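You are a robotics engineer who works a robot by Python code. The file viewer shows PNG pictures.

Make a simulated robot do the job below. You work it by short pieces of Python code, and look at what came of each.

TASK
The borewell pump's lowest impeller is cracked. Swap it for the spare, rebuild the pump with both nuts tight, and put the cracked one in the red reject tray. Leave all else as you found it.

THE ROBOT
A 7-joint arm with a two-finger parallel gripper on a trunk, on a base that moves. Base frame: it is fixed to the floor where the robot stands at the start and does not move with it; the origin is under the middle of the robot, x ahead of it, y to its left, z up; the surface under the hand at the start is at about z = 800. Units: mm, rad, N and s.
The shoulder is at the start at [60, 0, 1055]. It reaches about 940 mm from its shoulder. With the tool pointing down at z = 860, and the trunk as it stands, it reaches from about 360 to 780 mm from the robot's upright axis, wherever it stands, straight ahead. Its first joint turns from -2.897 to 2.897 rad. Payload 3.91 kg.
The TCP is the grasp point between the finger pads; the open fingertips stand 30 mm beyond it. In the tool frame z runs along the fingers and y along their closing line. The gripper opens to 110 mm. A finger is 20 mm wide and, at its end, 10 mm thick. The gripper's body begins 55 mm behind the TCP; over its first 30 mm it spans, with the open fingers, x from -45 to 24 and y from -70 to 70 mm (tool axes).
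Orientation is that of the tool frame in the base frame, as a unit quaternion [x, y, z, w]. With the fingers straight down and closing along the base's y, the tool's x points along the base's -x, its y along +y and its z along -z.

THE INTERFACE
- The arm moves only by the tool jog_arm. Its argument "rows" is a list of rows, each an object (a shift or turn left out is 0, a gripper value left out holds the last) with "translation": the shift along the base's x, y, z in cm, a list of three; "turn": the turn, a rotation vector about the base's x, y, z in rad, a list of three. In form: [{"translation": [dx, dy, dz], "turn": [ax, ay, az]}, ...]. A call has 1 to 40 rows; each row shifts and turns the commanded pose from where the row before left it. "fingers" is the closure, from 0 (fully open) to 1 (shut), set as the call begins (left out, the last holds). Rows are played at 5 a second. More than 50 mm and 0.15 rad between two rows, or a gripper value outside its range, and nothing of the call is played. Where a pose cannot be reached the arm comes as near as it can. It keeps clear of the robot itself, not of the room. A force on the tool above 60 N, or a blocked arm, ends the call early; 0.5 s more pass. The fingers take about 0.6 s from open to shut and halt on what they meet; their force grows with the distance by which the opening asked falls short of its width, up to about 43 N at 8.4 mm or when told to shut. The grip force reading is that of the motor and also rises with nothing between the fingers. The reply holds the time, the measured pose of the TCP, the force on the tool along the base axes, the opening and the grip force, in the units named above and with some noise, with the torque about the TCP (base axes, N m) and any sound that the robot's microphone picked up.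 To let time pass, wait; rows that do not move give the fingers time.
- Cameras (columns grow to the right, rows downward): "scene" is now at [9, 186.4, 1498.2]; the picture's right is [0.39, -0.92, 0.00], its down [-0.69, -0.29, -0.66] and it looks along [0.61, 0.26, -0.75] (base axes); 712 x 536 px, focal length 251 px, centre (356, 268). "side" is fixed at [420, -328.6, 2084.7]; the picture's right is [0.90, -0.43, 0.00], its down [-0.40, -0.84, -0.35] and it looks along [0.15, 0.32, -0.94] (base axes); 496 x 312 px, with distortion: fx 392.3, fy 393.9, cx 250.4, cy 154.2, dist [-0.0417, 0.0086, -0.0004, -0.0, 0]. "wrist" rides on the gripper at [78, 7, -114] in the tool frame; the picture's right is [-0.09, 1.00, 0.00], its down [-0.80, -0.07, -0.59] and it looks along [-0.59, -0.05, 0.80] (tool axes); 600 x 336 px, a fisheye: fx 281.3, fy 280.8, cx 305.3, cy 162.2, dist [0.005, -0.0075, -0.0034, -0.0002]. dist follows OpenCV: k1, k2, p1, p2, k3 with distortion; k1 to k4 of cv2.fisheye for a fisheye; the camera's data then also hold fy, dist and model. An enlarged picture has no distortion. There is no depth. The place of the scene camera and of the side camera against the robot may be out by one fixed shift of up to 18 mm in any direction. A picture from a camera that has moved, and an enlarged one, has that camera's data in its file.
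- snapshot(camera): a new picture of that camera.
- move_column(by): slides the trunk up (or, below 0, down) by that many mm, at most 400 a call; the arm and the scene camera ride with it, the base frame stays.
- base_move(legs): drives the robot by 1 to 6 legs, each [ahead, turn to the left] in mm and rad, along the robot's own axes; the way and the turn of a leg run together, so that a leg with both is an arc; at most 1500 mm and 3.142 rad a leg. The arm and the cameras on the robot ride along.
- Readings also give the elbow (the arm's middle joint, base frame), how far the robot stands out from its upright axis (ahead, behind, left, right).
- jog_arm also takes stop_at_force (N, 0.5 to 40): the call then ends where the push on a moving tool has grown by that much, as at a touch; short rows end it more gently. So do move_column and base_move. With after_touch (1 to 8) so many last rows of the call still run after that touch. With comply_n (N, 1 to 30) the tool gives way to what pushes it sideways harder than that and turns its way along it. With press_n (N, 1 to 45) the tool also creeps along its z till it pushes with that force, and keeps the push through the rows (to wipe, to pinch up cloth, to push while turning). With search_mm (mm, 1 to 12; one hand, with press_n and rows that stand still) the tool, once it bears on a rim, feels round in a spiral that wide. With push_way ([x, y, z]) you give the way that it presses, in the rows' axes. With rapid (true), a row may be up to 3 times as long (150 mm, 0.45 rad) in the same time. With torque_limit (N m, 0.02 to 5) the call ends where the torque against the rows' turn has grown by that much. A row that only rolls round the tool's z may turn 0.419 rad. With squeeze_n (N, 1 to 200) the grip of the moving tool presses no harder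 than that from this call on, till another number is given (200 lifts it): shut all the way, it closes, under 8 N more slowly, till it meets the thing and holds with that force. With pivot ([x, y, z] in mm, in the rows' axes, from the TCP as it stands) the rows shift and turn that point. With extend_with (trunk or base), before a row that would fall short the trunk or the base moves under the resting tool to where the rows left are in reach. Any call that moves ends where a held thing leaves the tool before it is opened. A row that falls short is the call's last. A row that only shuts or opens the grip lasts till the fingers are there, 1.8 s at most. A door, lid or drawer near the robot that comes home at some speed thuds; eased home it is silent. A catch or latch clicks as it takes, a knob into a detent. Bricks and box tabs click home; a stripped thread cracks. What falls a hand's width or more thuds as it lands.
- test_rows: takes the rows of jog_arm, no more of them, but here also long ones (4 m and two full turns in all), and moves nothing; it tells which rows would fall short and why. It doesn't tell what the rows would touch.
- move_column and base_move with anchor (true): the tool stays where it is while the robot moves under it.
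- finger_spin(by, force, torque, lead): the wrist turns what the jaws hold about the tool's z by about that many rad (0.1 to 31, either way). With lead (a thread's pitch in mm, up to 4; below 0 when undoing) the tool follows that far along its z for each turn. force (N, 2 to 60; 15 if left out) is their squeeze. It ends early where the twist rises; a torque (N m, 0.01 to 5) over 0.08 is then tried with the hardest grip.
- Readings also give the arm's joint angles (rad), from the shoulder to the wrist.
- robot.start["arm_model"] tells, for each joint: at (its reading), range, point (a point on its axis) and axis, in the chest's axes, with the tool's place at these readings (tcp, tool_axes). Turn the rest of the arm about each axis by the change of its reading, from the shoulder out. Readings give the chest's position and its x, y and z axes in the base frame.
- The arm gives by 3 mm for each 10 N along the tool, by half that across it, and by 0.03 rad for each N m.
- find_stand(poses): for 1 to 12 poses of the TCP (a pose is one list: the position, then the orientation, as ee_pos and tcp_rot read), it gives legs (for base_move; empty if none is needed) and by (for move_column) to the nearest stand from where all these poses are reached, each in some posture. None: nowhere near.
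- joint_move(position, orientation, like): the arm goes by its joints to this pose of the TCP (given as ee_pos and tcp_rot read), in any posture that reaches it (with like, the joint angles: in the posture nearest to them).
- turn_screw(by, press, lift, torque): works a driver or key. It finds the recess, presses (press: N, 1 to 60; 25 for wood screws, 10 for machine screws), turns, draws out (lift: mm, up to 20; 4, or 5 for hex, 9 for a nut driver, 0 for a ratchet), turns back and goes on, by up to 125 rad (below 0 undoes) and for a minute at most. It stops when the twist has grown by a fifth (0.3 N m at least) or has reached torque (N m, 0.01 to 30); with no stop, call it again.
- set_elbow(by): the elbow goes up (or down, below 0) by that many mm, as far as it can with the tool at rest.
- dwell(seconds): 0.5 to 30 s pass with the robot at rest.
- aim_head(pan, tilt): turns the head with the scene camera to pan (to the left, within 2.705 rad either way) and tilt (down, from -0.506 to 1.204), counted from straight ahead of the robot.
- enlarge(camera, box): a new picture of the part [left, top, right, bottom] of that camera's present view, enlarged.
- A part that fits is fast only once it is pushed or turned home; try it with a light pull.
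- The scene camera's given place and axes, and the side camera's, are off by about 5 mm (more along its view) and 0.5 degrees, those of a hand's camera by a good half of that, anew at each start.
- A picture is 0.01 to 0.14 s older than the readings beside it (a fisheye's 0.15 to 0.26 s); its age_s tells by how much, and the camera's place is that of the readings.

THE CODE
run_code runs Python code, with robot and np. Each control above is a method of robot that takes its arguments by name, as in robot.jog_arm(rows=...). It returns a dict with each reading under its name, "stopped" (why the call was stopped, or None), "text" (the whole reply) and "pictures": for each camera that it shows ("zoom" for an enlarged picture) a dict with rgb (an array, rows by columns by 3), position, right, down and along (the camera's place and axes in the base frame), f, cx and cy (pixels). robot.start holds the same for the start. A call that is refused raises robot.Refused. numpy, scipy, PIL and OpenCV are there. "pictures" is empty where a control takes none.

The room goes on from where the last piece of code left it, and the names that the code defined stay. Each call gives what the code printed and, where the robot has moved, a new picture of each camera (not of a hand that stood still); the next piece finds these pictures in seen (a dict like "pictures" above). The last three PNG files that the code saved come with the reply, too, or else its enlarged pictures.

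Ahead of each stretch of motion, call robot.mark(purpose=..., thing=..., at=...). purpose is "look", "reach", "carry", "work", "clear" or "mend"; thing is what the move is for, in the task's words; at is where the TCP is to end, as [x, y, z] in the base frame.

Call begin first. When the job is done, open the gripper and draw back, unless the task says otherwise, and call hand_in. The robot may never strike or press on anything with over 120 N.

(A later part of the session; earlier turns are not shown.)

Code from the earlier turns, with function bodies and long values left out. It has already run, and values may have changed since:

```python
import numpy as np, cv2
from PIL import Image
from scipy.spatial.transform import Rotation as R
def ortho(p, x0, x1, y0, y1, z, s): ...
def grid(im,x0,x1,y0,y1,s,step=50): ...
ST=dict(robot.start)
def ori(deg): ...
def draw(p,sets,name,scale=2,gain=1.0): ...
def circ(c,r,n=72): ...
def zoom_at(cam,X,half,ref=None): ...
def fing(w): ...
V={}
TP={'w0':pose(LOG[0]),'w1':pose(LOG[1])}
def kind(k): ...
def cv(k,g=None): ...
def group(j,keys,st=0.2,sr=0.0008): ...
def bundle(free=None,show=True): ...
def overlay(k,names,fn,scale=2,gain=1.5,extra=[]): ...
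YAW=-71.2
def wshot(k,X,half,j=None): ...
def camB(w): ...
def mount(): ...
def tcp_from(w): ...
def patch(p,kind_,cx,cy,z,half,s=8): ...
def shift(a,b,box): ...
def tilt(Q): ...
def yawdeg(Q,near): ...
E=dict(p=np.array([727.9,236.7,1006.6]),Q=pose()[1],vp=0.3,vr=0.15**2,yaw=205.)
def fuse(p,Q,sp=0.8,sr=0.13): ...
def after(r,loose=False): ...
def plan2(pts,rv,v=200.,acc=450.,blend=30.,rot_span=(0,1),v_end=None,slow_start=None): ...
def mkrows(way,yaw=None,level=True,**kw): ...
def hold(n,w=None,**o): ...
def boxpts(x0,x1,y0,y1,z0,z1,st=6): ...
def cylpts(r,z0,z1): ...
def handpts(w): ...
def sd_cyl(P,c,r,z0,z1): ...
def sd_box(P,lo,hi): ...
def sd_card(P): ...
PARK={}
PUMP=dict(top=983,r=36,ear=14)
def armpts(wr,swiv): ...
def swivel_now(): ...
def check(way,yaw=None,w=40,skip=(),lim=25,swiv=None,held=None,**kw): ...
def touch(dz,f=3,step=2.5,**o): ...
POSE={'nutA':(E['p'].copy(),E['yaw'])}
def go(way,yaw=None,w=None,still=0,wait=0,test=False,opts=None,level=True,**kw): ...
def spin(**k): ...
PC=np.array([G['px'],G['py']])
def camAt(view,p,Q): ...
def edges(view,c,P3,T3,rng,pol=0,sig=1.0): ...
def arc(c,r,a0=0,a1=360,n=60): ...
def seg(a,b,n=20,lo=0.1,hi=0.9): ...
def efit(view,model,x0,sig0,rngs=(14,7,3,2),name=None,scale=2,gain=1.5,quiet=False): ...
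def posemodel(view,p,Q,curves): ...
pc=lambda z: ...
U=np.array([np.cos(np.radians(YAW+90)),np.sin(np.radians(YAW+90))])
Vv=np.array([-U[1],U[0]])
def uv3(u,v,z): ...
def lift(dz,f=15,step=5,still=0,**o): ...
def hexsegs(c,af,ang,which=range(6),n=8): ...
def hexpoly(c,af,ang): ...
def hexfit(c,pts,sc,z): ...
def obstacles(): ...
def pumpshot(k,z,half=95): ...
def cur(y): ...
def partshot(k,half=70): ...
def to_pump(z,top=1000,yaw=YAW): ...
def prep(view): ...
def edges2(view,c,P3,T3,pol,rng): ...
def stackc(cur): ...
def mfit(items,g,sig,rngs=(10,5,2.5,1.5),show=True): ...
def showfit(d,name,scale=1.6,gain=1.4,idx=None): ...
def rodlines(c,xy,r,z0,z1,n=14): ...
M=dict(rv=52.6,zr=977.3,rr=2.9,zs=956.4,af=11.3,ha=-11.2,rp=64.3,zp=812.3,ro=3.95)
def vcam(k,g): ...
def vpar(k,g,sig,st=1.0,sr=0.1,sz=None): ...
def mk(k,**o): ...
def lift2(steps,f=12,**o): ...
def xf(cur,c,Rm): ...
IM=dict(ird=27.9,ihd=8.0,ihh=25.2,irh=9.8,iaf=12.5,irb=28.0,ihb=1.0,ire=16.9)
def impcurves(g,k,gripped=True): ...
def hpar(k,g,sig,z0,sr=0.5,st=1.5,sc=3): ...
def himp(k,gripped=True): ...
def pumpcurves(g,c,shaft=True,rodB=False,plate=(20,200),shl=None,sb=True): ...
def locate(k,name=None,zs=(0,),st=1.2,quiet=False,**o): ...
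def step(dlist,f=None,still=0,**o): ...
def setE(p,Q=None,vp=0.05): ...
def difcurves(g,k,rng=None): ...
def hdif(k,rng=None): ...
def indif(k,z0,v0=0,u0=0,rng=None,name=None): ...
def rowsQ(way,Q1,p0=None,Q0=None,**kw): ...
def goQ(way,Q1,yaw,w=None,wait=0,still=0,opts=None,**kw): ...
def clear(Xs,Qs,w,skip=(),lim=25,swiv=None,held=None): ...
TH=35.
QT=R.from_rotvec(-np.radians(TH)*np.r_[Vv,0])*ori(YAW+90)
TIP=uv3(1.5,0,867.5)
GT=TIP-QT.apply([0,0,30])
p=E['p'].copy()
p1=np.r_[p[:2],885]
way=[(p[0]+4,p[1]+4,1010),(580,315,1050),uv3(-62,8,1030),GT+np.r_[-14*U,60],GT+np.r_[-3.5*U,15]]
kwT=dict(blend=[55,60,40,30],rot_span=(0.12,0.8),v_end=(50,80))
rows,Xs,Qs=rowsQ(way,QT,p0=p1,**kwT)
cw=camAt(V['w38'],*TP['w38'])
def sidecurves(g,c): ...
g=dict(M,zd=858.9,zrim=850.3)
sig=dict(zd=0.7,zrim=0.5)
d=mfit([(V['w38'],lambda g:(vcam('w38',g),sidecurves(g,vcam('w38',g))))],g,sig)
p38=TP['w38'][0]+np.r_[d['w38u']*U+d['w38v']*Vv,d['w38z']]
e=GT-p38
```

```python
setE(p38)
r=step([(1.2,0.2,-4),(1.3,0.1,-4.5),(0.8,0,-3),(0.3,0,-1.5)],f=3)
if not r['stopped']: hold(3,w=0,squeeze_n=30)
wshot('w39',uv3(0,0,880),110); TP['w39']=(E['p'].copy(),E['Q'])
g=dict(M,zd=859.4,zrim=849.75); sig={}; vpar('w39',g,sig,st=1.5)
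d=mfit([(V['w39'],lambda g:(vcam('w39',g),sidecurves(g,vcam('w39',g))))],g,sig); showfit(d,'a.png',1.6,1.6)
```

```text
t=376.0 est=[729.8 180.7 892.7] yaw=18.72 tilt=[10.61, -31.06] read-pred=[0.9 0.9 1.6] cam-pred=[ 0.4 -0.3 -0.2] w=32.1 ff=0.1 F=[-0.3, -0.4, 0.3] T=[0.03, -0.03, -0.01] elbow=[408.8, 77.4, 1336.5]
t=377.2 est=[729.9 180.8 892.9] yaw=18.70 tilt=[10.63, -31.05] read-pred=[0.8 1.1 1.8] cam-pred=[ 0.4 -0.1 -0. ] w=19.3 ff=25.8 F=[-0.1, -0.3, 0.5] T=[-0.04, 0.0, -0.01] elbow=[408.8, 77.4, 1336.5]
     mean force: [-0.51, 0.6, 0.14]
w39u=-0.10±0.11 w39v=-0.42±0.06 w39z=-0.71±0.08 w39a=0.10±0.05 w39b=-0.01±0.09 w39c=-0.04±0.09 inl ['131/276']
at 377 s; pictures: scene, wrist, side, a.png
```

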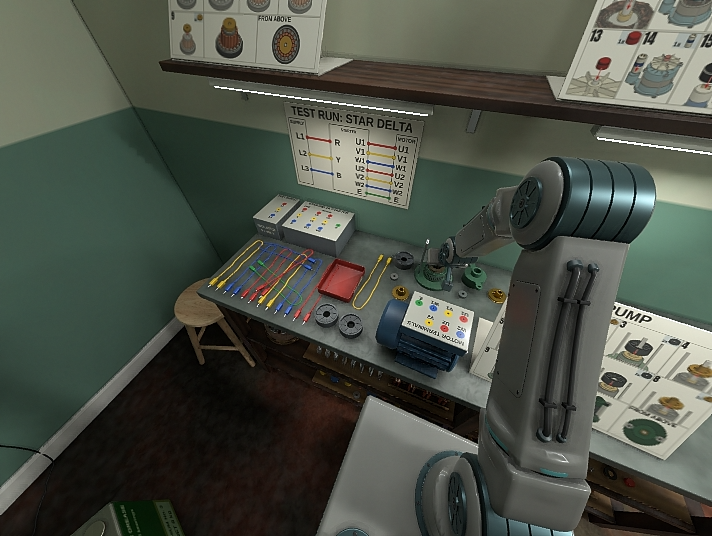

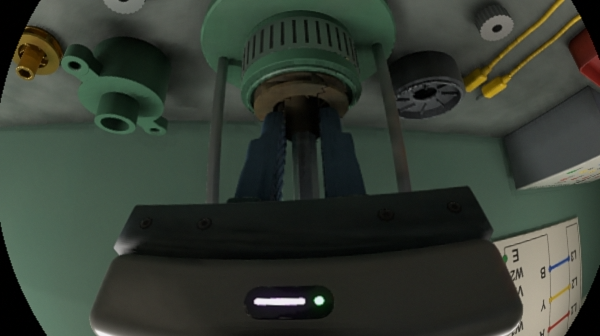

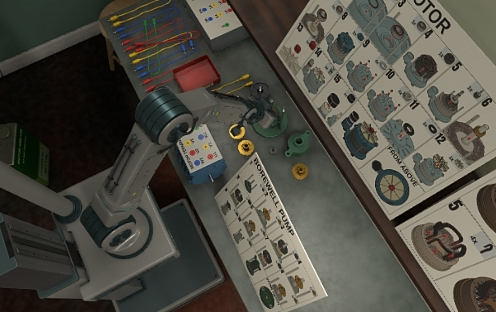

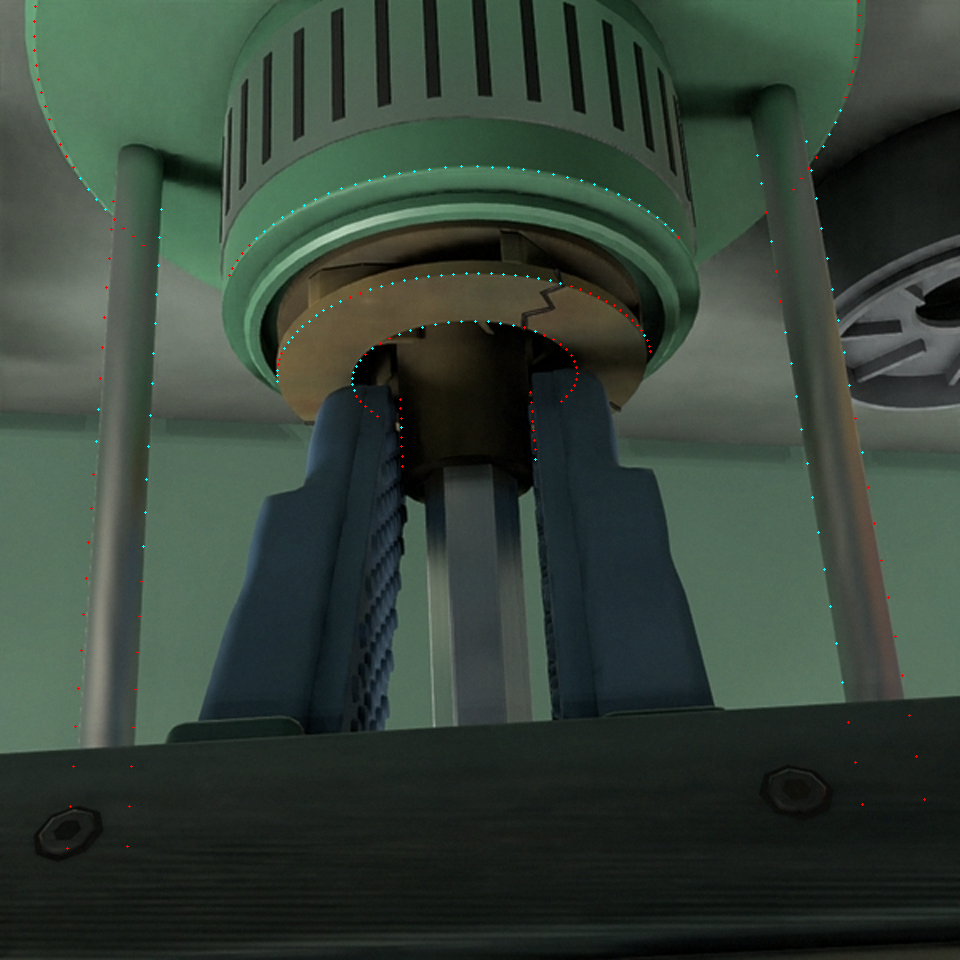

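```python
TR=np.array([585.,462.])
robot.mark(purpose='carry',thing='cracked impeller',at=[TR[0]-14,TR[1]-5,846])
pI1=E['p'].copy()
r=lift2([1,2,3,3,4]+[5]*20+[3,1],f=12)
wshot('w40',E['p']+QT.apply([0,0,40]),110); TP['w40']=(E['p'].copy(),E['Q']); overlay('w40',[],'a.png',1.5,1.5)
V['s40']=zoom_at('side',[580,470,820],45); 
cs=cv('s40'); im=ortho(cs,470,690,380,560,825,5); Image.fromarray(grid(np.clip(im*1.5,0,255).astype(np.uint8),470,690,380,560,5,20)).save('b.png')
```

```text
t=382.9 est=[ 730.1  180.7 1010.1] yaw=18.69 tilt=[10.63, -31.04] read-pred=[ 1.2 -0.5  1.5] cam-pred=[ 0.7 -0.   0.3] w=19.3 ff=25.8 F=[0.1, 0.9, -0.8] T=[-0.01, -0.01, -0.02] elbow=[353.0, 43.2, 1385.3]
at 383 s; pictures: scene, wrist, side, a.png, b.png
```

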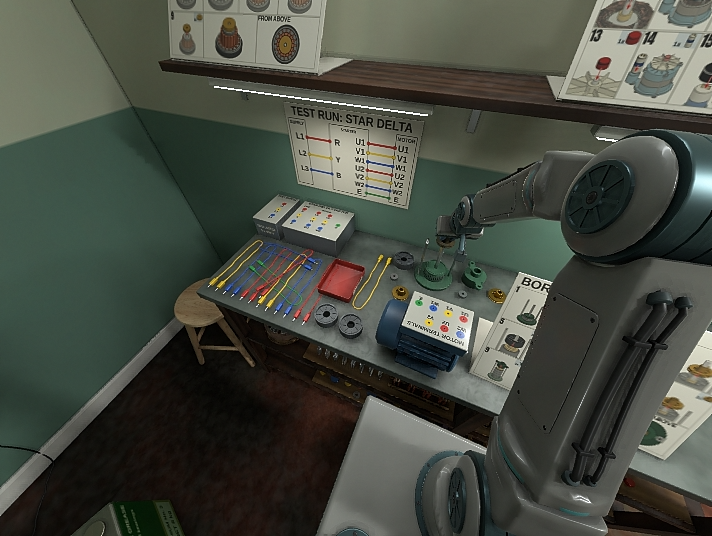

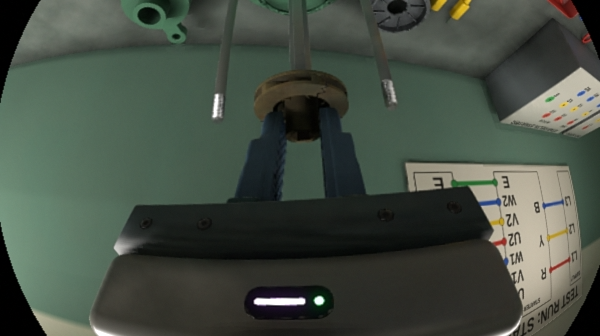

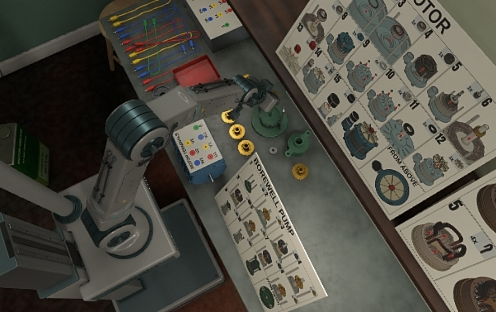

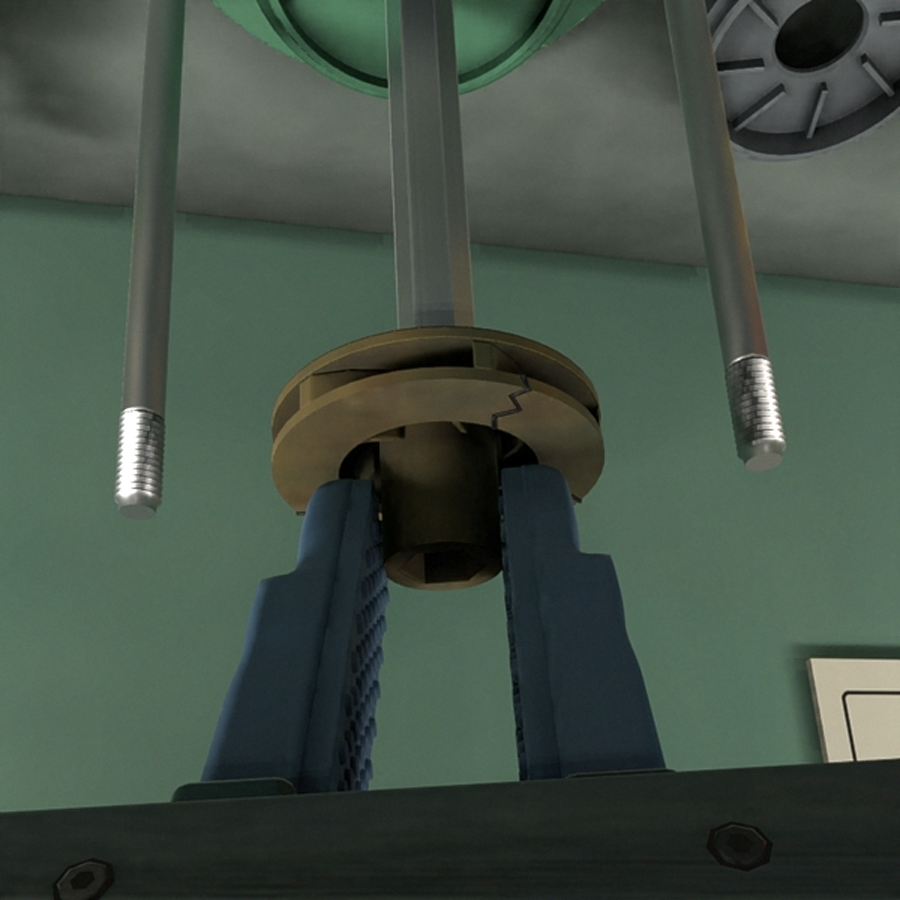

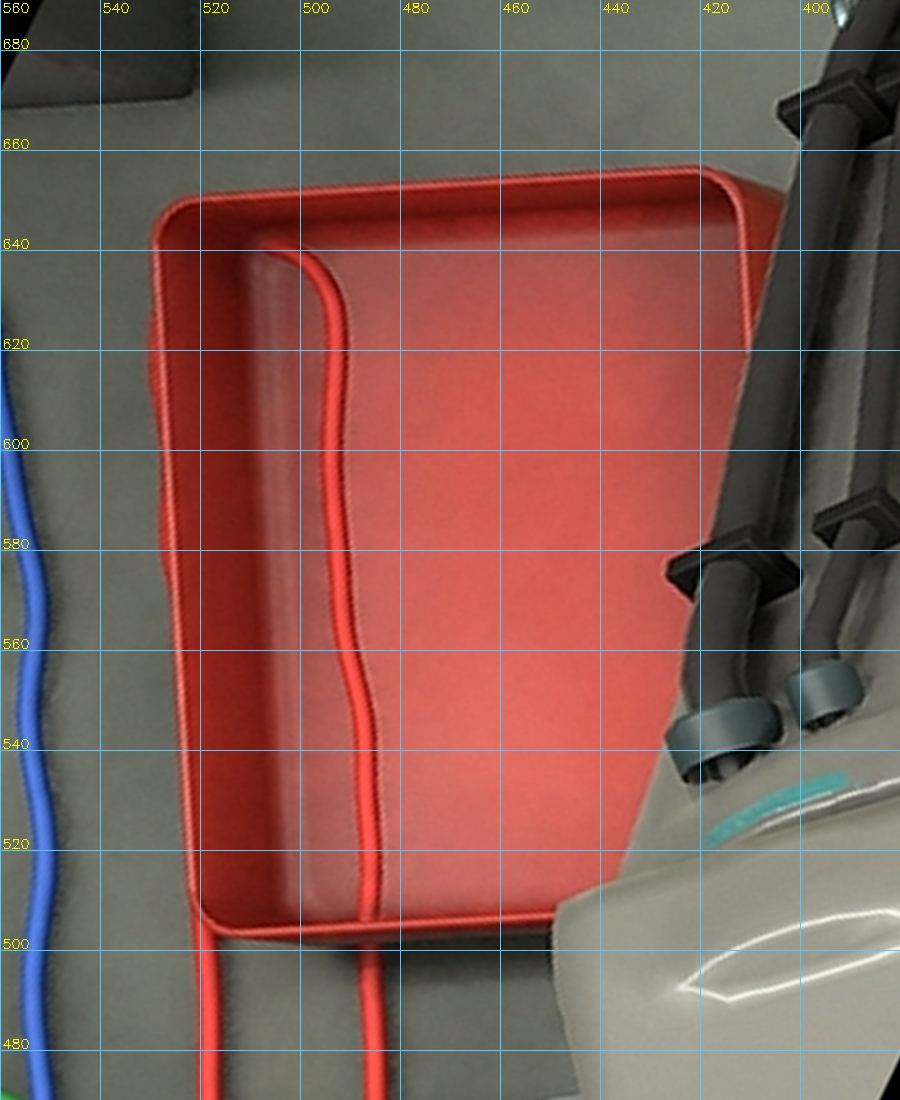

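```python
TR=np.array([592.,458.])
offI=np.r_[PC,851.]-pI1      # impeller bottom centre from the TCP
p=E['p'].copy(); end=np.r_[TR,813.]-offI
way=[p+np.r_[-50*U,3],(655,300,1020),(end[0]+8,end[1]-15,960),(end[0],end[1],900),end]
kw=dict(blend=[30,60,50,25],v=190)
heldP=QT.inv().apply(np.vstack([cylpts(28,0,9),circ((0,0,0),14,12)])+offI)
rows,Xs,Qs=rowsQ(way,QT,**kw); clear(Xs,Qs,20,lim=35,held=heldP,skip=('tray',))
print(end,len(rows),robot.test_rows(rows=rows)['text'])
```

```text
swivel -4 held-shaft 13 at [721, 178, 1011]; held-rodA 13 at [674, 209, 1015]; held-rodB 21 at [730, 181, 1010]; finger-shaft 24 at [730, 181, 1010]; held-cable 28 at [577, 453, 855]; finger-rodB 29 at [730, 181, 1010]; finger-rodA 29 at [730, 181, 1010]
[577.2 452.9 854.9] 15 every row is in reach
at 383 s; pictures: scene, wrist, side
```

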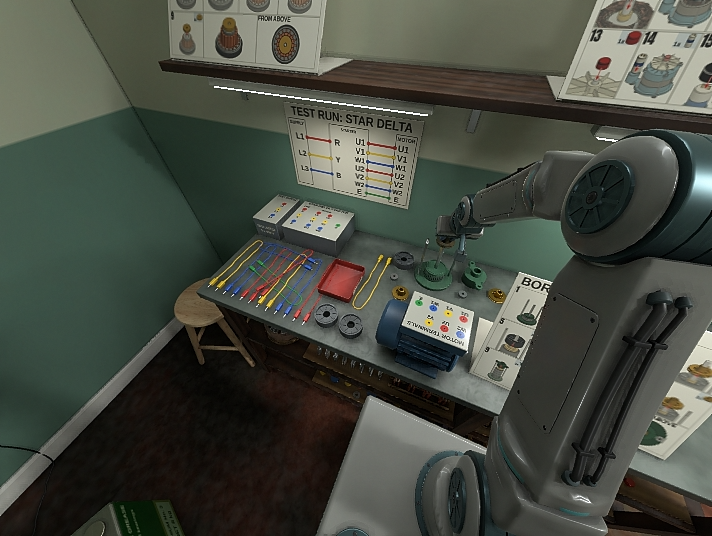

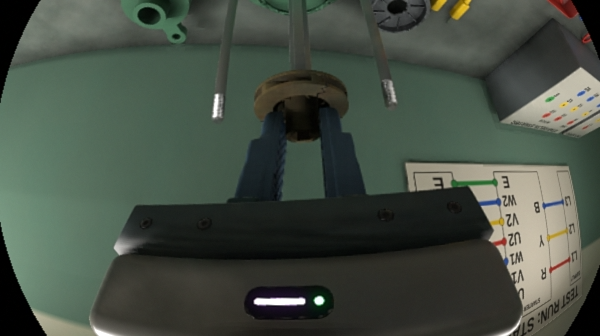

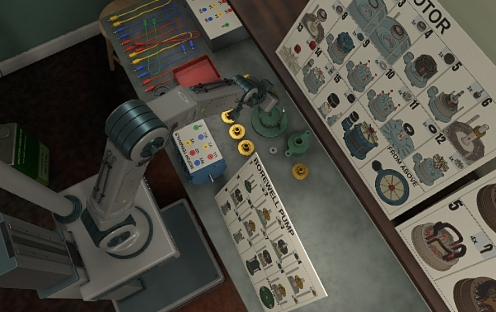

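```python
way[0]=p+np.r_[-55*U,14]; way[1]=(648,300,1028)
r=goQ(way,QT,YAW+90,**kw)
if not r['stopped']: r=touch(16,2)
print(ST['joint angles'])
wshot('w41',E['p']+QT.apply([0,0,40]),110); overlay('w41',[],'a.png',1.4,1.5)
V['s41']=zoom_at('side',[580,470,820],45); overlay('s41',[],'b.png',2,1.5)
```

```text
t=386.2 est=[577.6 452.8 854.5] yaw=18.77 tilt=[10.61, -31.08] read-pred=[ 2.5 -0.3 -1.2] cam-pred=[ 0.9 -0.6 -2.4] w=19.3 ff=26.1 F=[0.6, 0.6, -1.6] T=[0.0, 0.01, -0.03] elbow=[263.0, 295.4, 1282.5]
t=388.0 est=[577.6 453.1 845. ] yaw=18.71 tilt=[10.75, -31.02] read-pred=[0.3 0.7 6.2] cam-pred=[-0.2 -0.1  6.8] w=19.3 ff=26.1 F=[0.4, 0.2, 0.5] T=[-0.01, -0.05, 0.01] elbow=[262.3, 300.2, 1276.0]
     stopped in row 6: the force on the tool changed by as much as was asked; the commanded pose now lies on the row's line, as far along as the tool got
[-1.251, 0.864, -0.497, 1.806, -0.316, 0.056, 1.038]
at 388 s; pictures: scene, wrist, side, a.png, b.png
```

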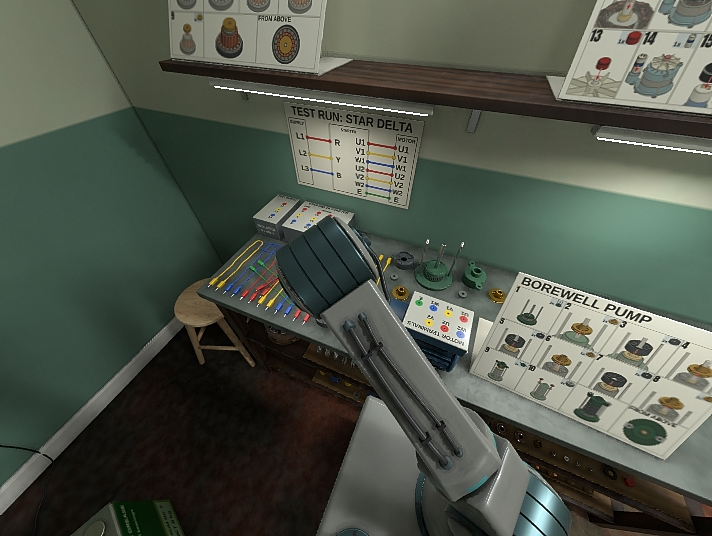

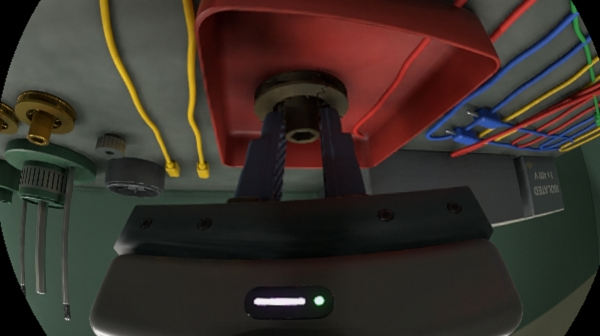

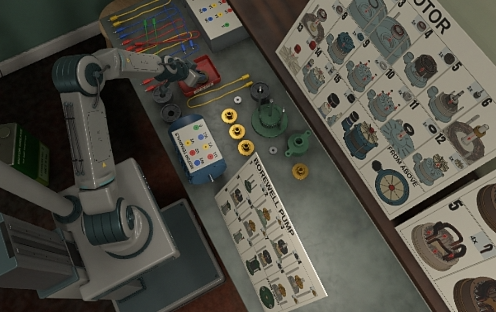

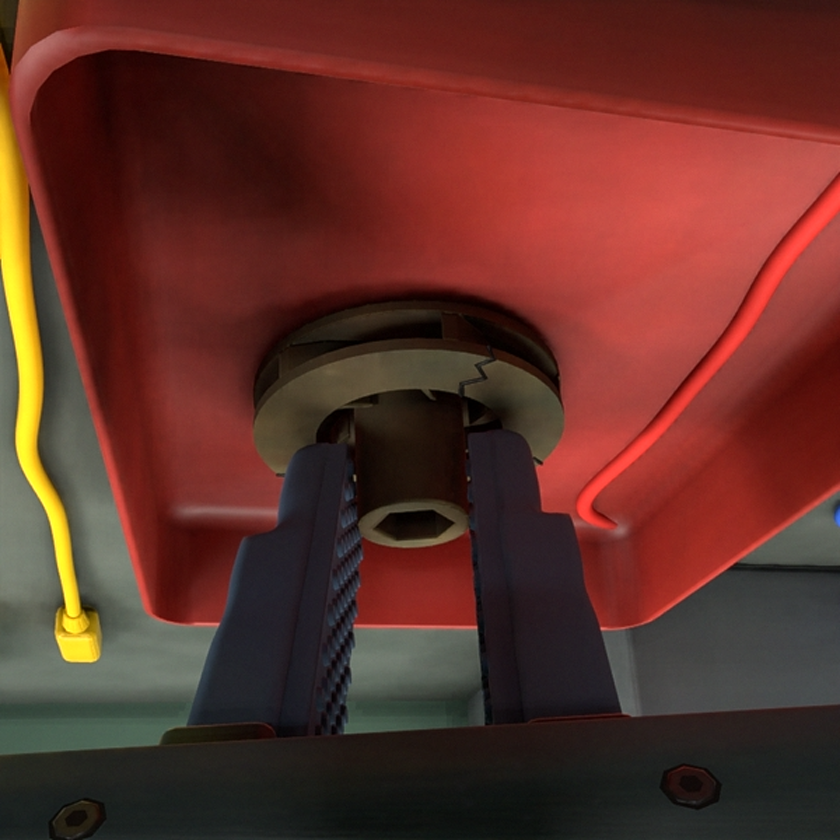

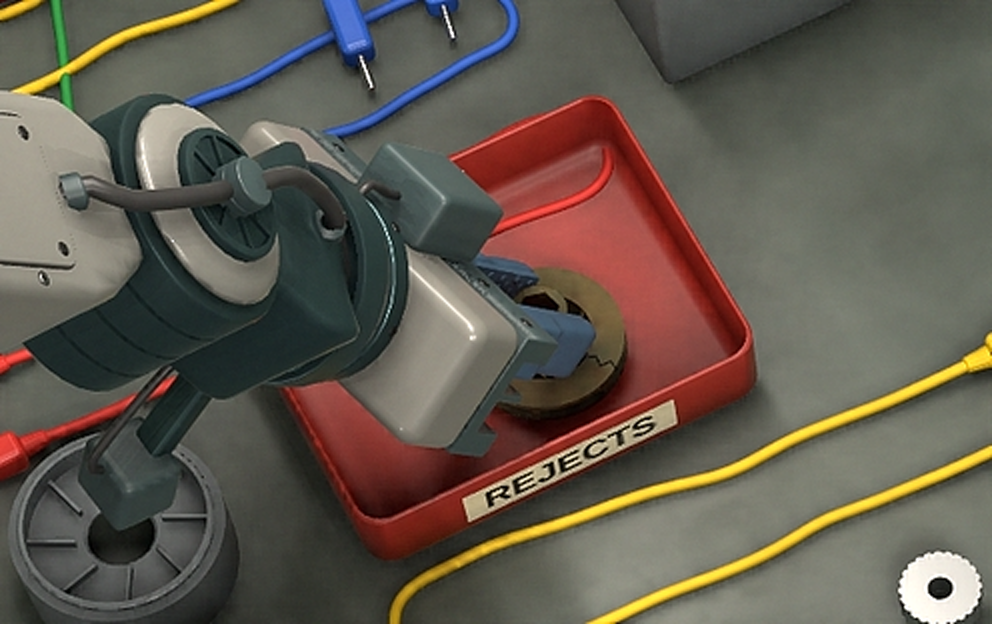

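```python
import inspect
for c in ['scene','side','wrist']:
    p=robot.snapshot(camera=c)['pictures'][c]
    Image.fromarray(np.asarray(p['rgb']).astype(np.uint8)).resize((p['rgb'].shape[1]*2,p['rgb'].shape[0]*2),Image.BICUBIC).save(f'now_{c}.png')
```

```text
at 388 s; pictures: now_scene.png, now_side.png, now_wrist.png
```

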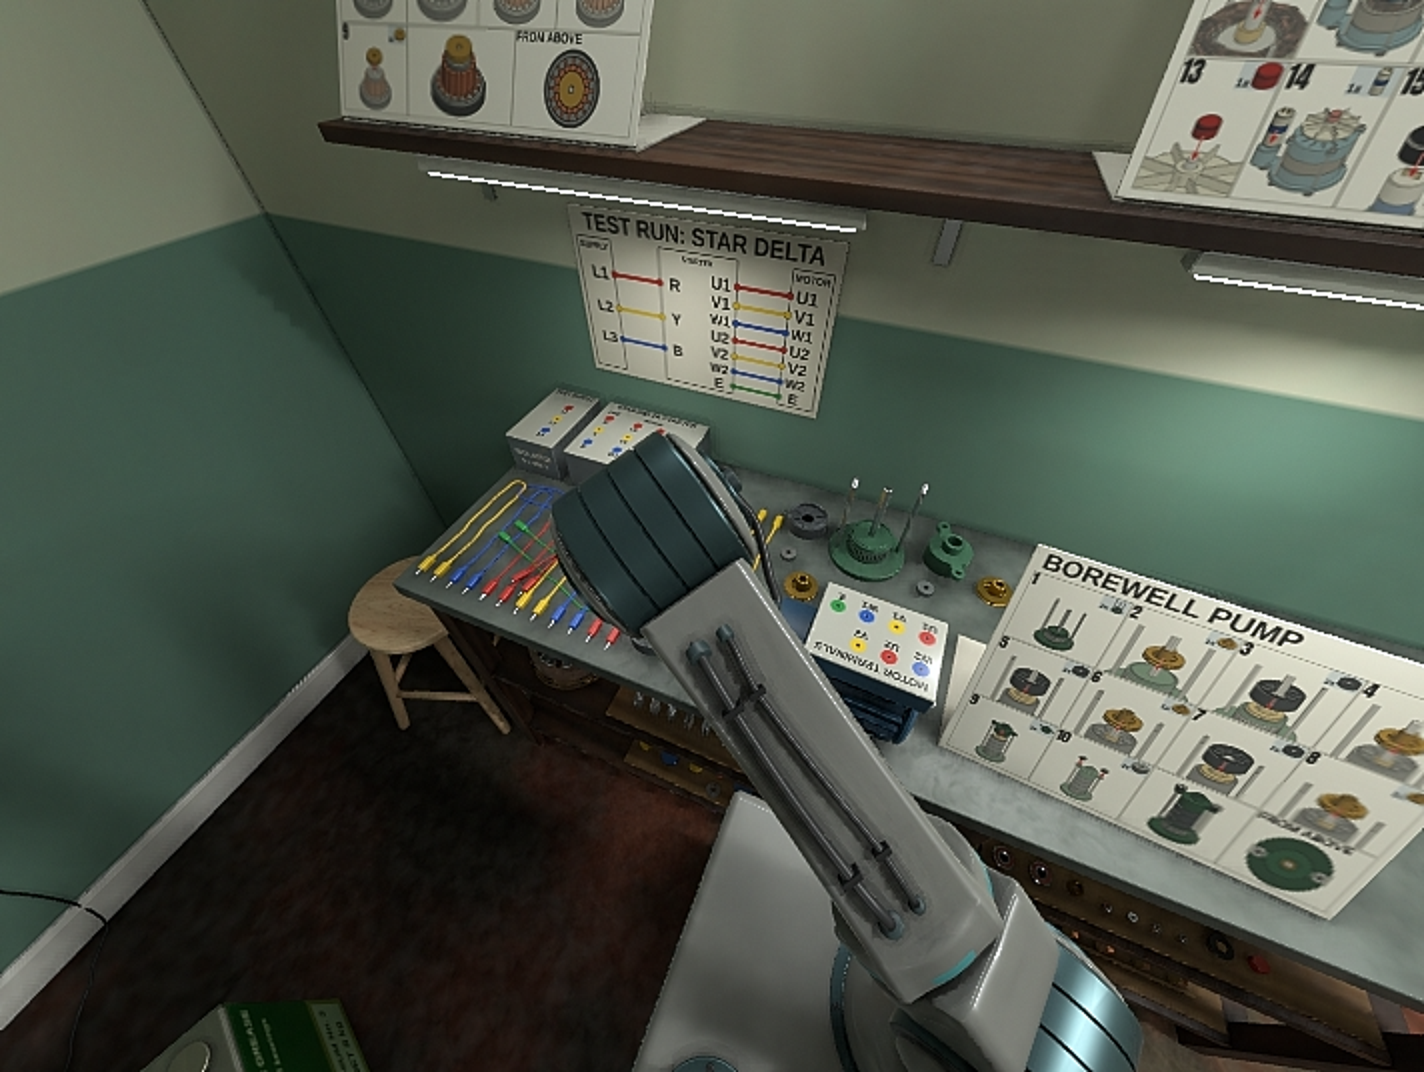

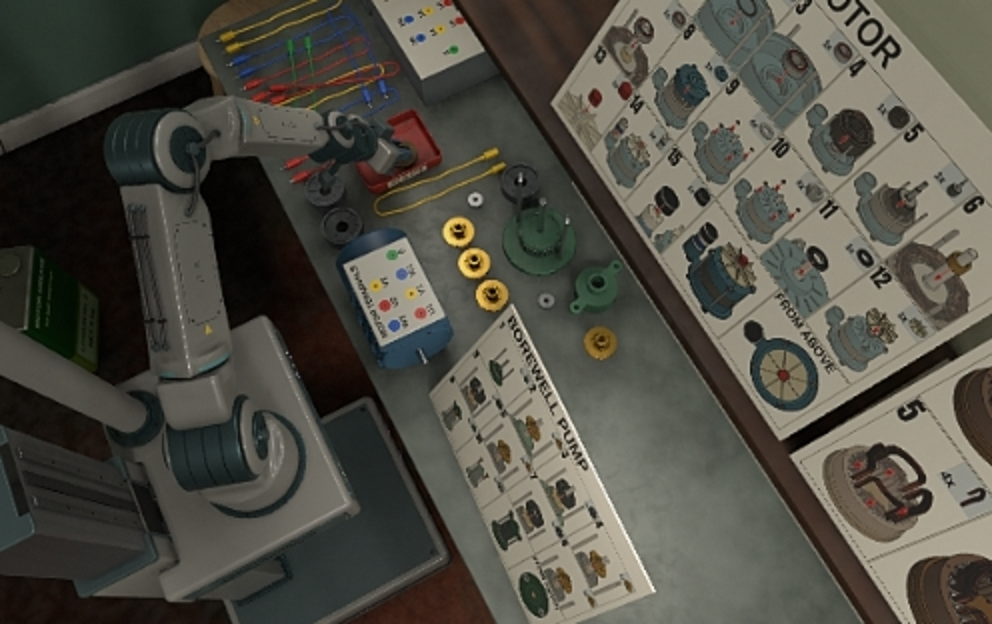

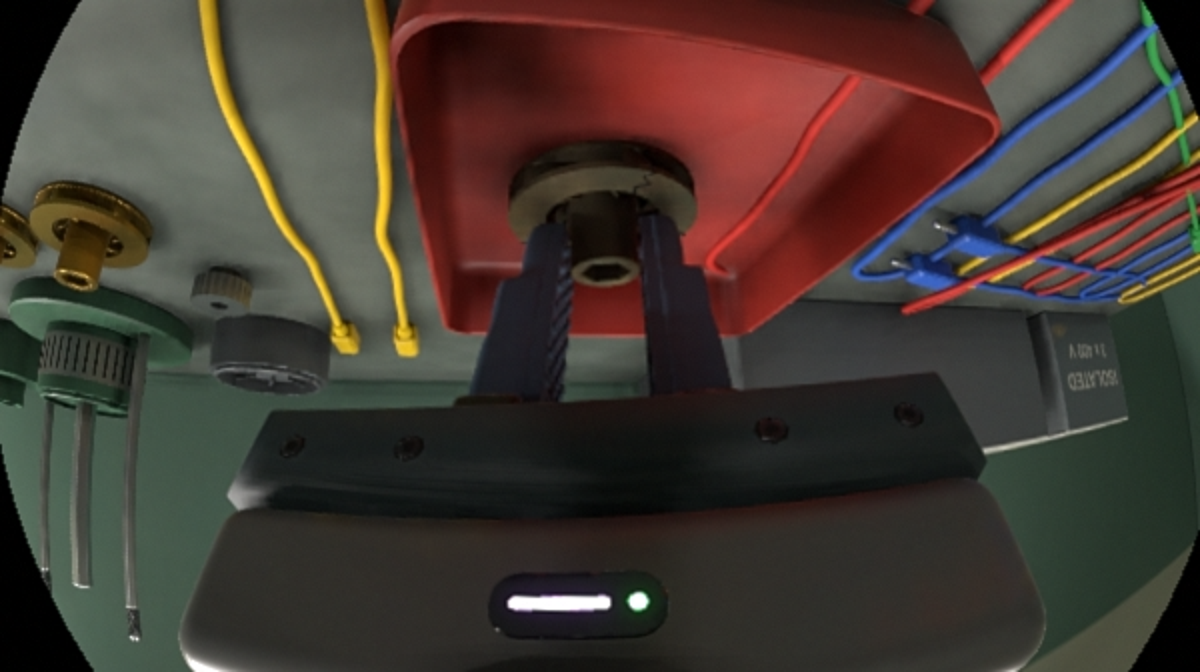

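```python
print({k:ST[k] for k in ST if k in ('elbow','joint angles','chest position','ee_pos','gripper_width')})
SP=np.array([754.6,-30.0])
way=[(577.6,452,940),(640,260,1005),(690,70,990),(SP[0],SP[1],950),(SP[0],SP[1],885)]
rows,Xs,Qs=rowsQ(way,ori(YAW),blend=[45,80,60,45],rot_span=(0.06,0.7))
print(len(rows))
for s in (0,20,40,60): clear(Xs,Qs,32,lim=45,swiv=np.radians(s))
print(robot.test_rows(rows=rows)['text'])
for s in (-20,0,20,40,60): clear([np.r_[SP,848]],[ori(YAW)],32,lim=60,swiv=np.radians(s))
sh=np.array(ST['chest position'])+np.array(ST['chest axes'][0])*60; wr=E['p']+E['Q'].apply([0,0,-205]); u=(wr-sh)/np.linalg.norm(wr-sh)
up=np.array([0,0,1.])-u*u[2]; up/=np.linalg.norm(up); e=np.array(ST['elbow'])-sh; print('swivel now',np.degrees(np.arctan2(e@np.cross(up,u),e@up)),sh,wr)
```

```text
{'ee_pos': [577.9, 453.5, 844.7], 'gripper_width': 19.3, 'joint angles': [-1.251, 0.864, -0.497, 1.806, -0.316, 0.056, 1.038], 'elbow': [262.3, 300.2, 1276.0], 'chest position': [102.1, 3.7, 1054.9]}
21
swivel 0 finger-tray -13 at [578, 453, 845]; finger-spare 27 at [755, -30, 885]; finger-cable 29 at [578, 453, 845]; finger-head 32 at [755, -30, 885]; body-motor 37 at [605, 367, 969]; arm-lampR 38 at [727, 13, 967]; cam-D1 41 at [578, 453, 845]; cam-D2 41 at [578, 453, 845]; body-card 42 at [691, 80, 988]; finger-rodA 43 at [650, 222, 1000]
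swivel 20 finger-tray -13 at [578, 453, 845]; finger-spare 27 at [755, -30, 885]; finger-cable 29 at [578, 453, 845]; finger-head 32 at [755, -30, 885]; body-motor 37 at [605, 367, 969]; cam-D1 41 at [578, 453, 845]; cam-D2 41 at [578, 453, 845]; body-card 42 at [691, 80, 988]; finger-rodA 43 at [650, 222, 1000]; arm-lampR 44 at [727, 13, 967]
swivel 40 finger-tray -13 at [578, 453, 845]; finger-spare 27 at [755, -30, 885]; finger-cable 29 at [578, 453, 845]; finger-head 32 at [755, -30, 885]; body-motor 37 at [605, 367, 969]; cam-D1 41 at [578, 453, 845]; cam-D2 41 at [578, 453, 845]; body-card 42 at [691, 80, 988]; finger-rodA 43 at [650, 222, 1000]
swivel 60 finger-tray -13 at [578, 453, 845]; finger-spare 27 at [755, -30, 885]; finger-cable 29 at [578, 453, 845]; finger-head 32 at [755, -30, 885]; body-motor 37 at [605, 367, 969]; cam-D1 41 at [578, 453, 845]; cam-D2 41 at [578, 453, 845]; body-card 42 at [691, 80, 988]; finger-rodA 43 at [650, 222, 1000]; arm-card 44 at [755, -30, 885]
every row is in reach
swivel -20 finger-spare -10 at [755, -30, 848]; finger-head 30 at [755, -30, 848]; arm-card 42 at [755, -30, 848]; finger-ear2 47 at [755, -30, 848]; body-head 47 at [755, -30, 848]; cam-rodB 59 at [755, -30, 848]
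swivel 0 finger-spare -10 at [755, -30, 848]; finger-head 30 at [755, -30, 848]; finger-ear2 47 at [755, -30, 848]; body-head 47 at [755, -30, 848]; arm-card 47 at [755, -30, 848]; cam-rodB 59 at [755, -30, 848]
swivel 20 finger-spare -10 at [755, -30, 848]; finger-head 30 at [755, -30, 848]; arm-card 45 at [755, -30, 848]; finger-ear2 47 at [755, -30, 848]; body-head 47 at [755, -30, 848]; cam-rodB 59 at [755, -30, 848]
swivel 40 finger-spare -10 at [755, -30, 848]; finger-head 30 at [755, -30, 848]; arm-card 35 at [755, -30, 848]; finger-ear2 47 at [755, -30, 848]; body-head 47 at [755, -30, 848]; cam-rodB 59 at [755, -30, 848]
swivel 60 finger-spare -10 at [755, -30, 848]; arm-card 27 at [755, -30, 848]; finger-head 30 at [755, -30, 848]; finger-ear2 47 at [755, -30, 848]; body-head 47 at [755, -30, 848]; cam-rodB 59 at [755, -30, 848]
swivel now 21.2387354484657 [ 162.     6.6 1054.9] [ 466.4  414.9 1012.9]
at 388 s; pictures: scene, wrist, side
```

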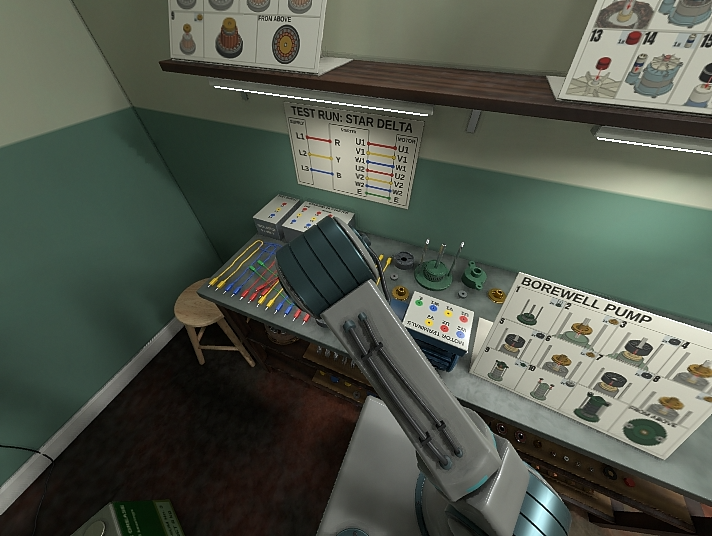

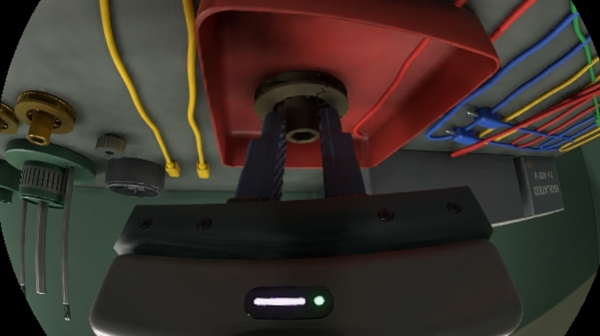

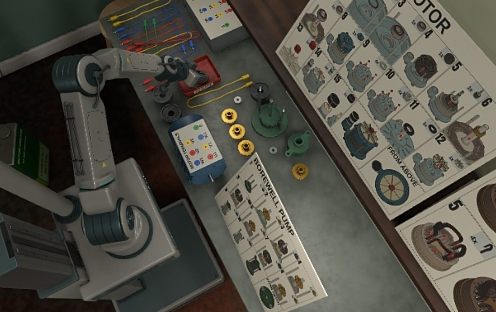

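```python
robot.mark(purpose='clear',thing='cracked impeller',at=[577.6,452,895])
r=goQ([(577.6,452,895)],E['Q'],E['yaw'],w=32,wait=3)
if not r['stopped']:
    robot.mark(purpose='reach',thing='spare impeller',at=[SP[0],SP[1],848])
    way=[(580,445,955),(640,260,1005),(690,70,990),(SP[0],SP[1],950),(SP[0],SP[1],875)]
    rows,Xs,Qs=rowsQ(way,ori(YAW),blend=[45,80,60,45],rot_span=(0.0,0.7))
    clear(Xs,Qs,32,lim=35,swiv=np.radians(20))
    r=goQ(way,ori(YAW),YAW,blend=[45,80,60,45],rot_span=(0.0,0.7),still=2)
    print(r['joint angles'])
    wshot('w42',[SP[0],SP[1],825],60); TP['w42']=(E['p'].copy(),E['Q'])
```

```text
t=390.0 est=[577.  451.6 895.5] yaw=18.79 tilt=[10.61, -31.09] read-pred=[-0.6 -1.4  1.9] cam-pred=[-2.1 -0.2  0.3] w=32.6 ff=0.0 F=[0.6, -0.2, 0.1] T=[-0.01, 0.0, 0.0] elbow=[258.2, 275.1, 1311.9]
swivel 20 finger-spare 17 at [755, -30, 875]; finger-head 32 at [755, -30, 875]
t=394.5 est=[755.3 -29.8 875.3] yaw=-71.15 tilt=[-0.02, 0.03] read-pred=[ 2.2 -0.3  1.8] cam-pred=[1.8 1.2 0. ] w=32.6 ff=0.0 F=[-0.1, -0.2, -0.2] T=[0.0, 0.01, 0.01] elbow=[473.9, 56.1, 1272.5]
     mean force: [0.3, -0.02, -0.26]
[-0.161, 0.876, -0.424, 1.452, 0.414, 0.904, 0.901]
at 395 s; pictures: scene, wrist, side, 383_zoom.png
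```

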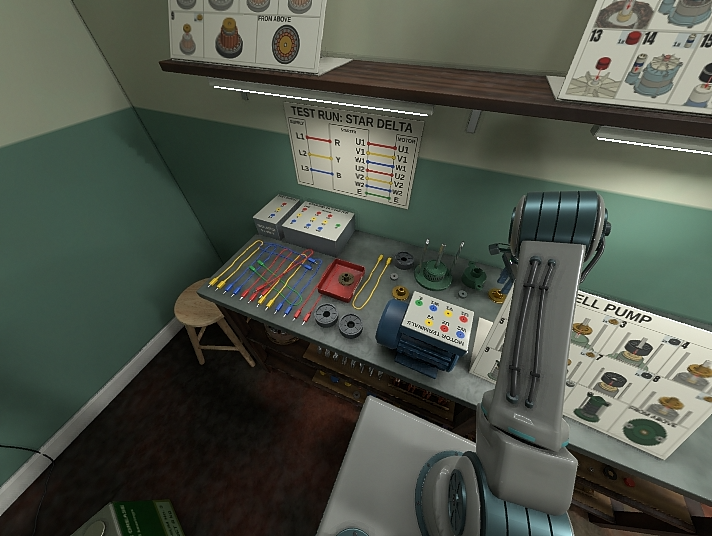

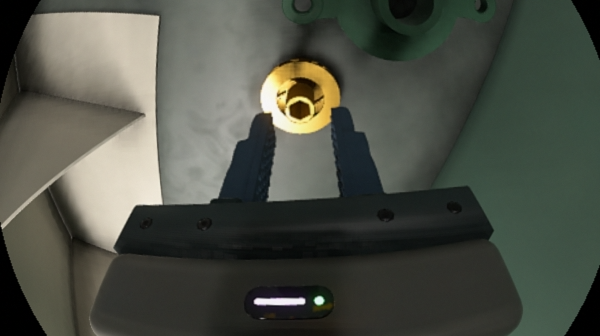

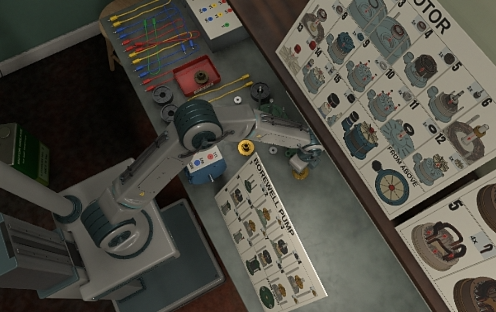

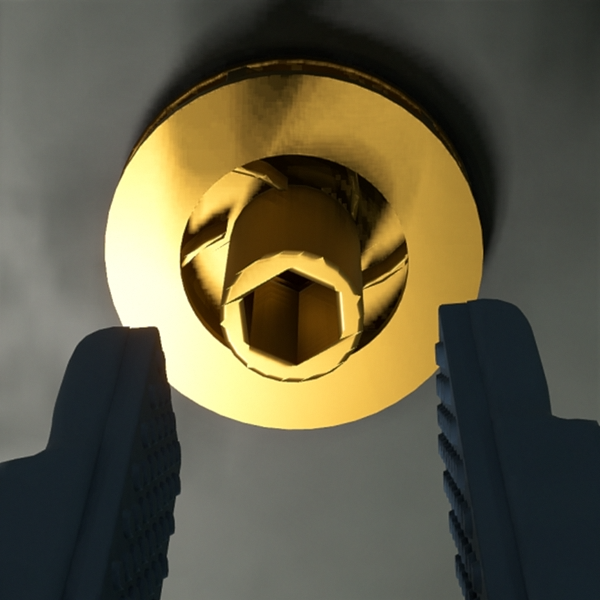

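```python
def inimp(k,z0,gripped=True,name=None,u0=0,v0=0,st=1.5):
    g=dict(IM); sig={}; hpar(k,g,sig,z0,st=st); g[k+'U']=u0; g[k+'V']=v0
    d=mfit([himp(k,gripped)],g,sig,rngs=(14,10,5,2.5,1.5))
    if name: showfit(d,name,1.4,1.2)
    return {a:float(d[k+a]) for a in 'UVZABC'}
print(inimp('w42',-74.5,False,'f.png'))
```

```text
w42U=-2.04±0.03 w42V=-1.79±0.06 w42Z=-77.47±0.11 w42A=0.31±0.08 w42B=0.22±0.10 w42C=-0.61±0.84 inl ['116/162']
{'U': -2.0411340572472922, 'V': -1.7899961540589513, 'Z': -77.47402668341857, 'A': 0.3119909014461541, 'B': 0.22291276106064656, 'C': -0.6085333327779068}
at 395 s; pictures: f.png
```

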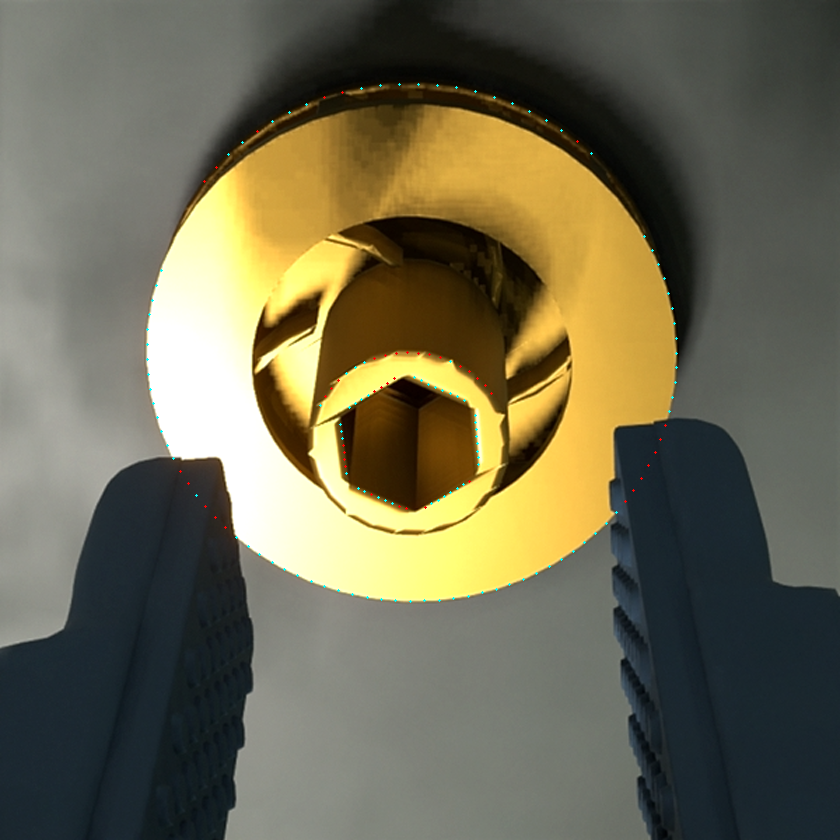

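```python
p=E['p']+np.r_[-1.7*U+0.3*Vv,-29.0]
robot.mark(purpose='reach',thing='spare impeller',at=[float(a) for a in p])
r=go([E['p']+np.r_[-1.7*U+0.3*Vv,-14],p],YAW,v=80,blend=8)
if not r['stopped']:
    r=hold(1,w=0,squeeze_n=35)
    partshot('w43'); print(inimp('w43',-48.5,True,'f.png',v0=-2))
```

```text
t=395.6 est=[753.6 -29.7 847. ] yaw=-71.16 tilt=[-0.03, 0.03] read-pred=[0.7 0.9 2.5] cam-pred=[-0.7  1.3  1.5] w=32.6 ff=0.1 F=[0.1, 0.2, -0.4] T=[-0.03, -0.05, -0.05] elbow=[478.6, 55.5, 1258.1]
t=396.3 est=[753.6 -29.5 847.2] yaw=-71.13 tilt=[-0.05, 0.06] read-pred=[0.8 0.6 1.4] cam-pred=[-0.6  0.9  0.4] w=19.1 ff=34.4 F=[-0.7, 0.6, 0.0] T=[0.01, -0.01, 0.02] elbow=[478.6, 55.5, 1258.1]
     mean force: [-0.2, -0.15, 0.0]
w43U=-0.06±0.03 w43V=-2.24±0.06 w43Z=-48.42±0.10 w43A=0.27±0.08 w43B=0.37±0.11 w43C=-0.96±0.96 inl ['110/144']
{'U': -0.05550595754395094, 'V': -2.2404223772077634, 'Z': -48.41519304960376, 'A': 0.2702719037952907, 'B': 0.3659054167585308, 'C': -0.9624621565041667}
at 396 s; pictures: scene, wrist, side, f.png
```

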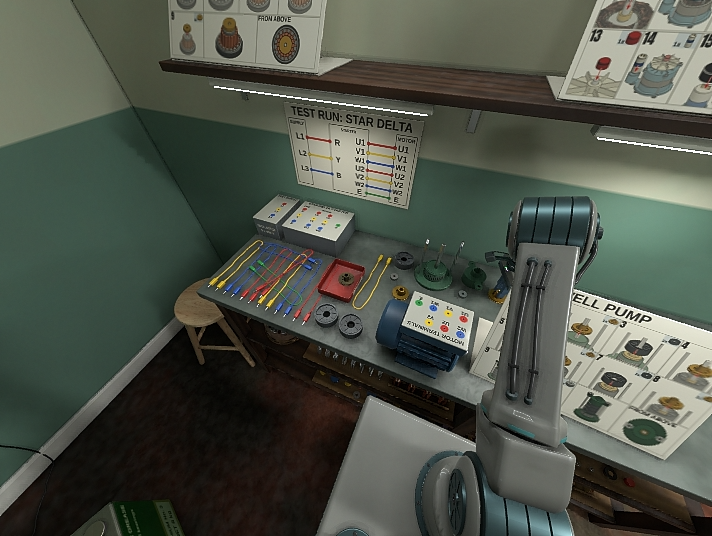

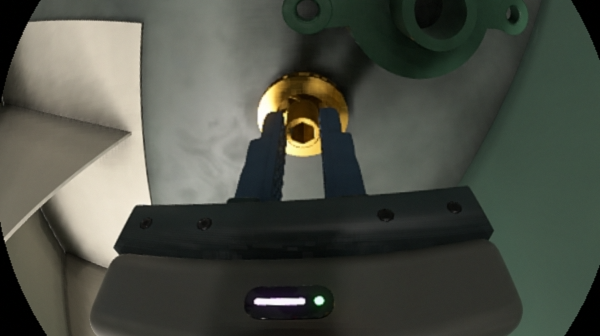

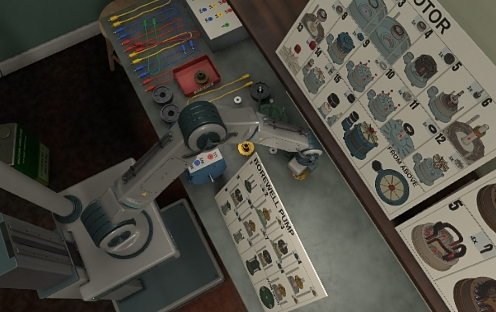

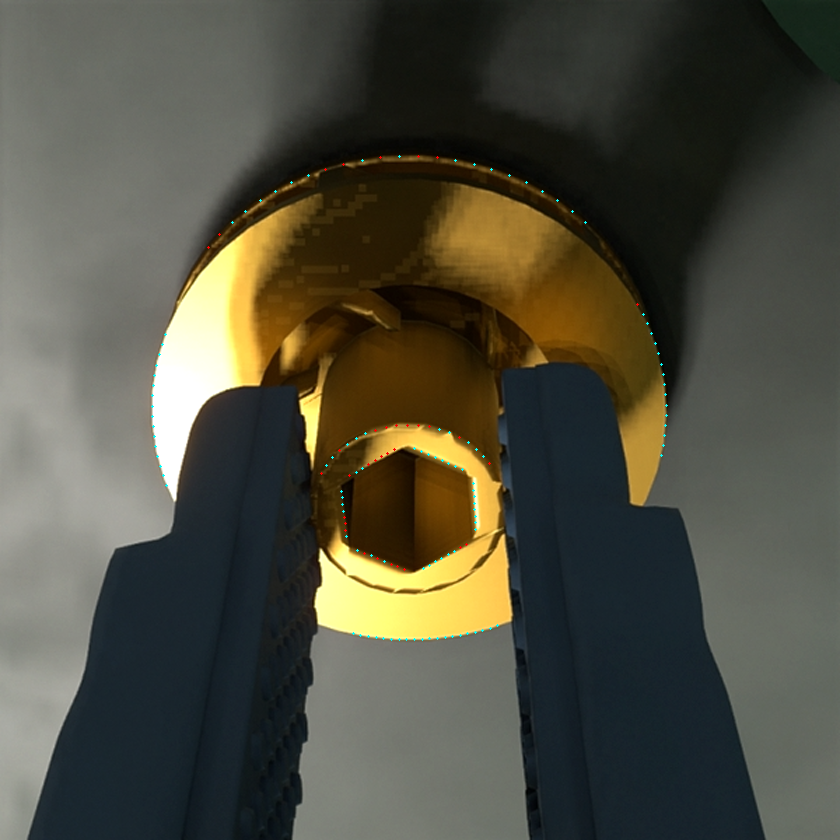

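```python
PARK.pop('spare',None); PUMP['top']=853
p=E['p']
way=[(p[0],p[1],915),uv3(-62,-105,1000),uv3(-62,1.6,1014),uv3(-0.3,1.6,1014)]
kw=dict(blend=[45,50,40],v=180,slow_start=(8,50))
check(way,YAW,19,lim=30,held=(28,18.5,8),**kw)
```

```text
swivel 18 held-shaft 9 at [712, 175, 1014]; held-rodA 19 at [744, 187, 1014]; held-rodB 22 at [744, 187, 1014]; held-head 24 at [752, -25, 903]; held-ear2 27 at [752, -25, 903]; finger-shaft 28 at [735, 184, 1014]
at 396 s; pictures: none, as the robot has not moved
```

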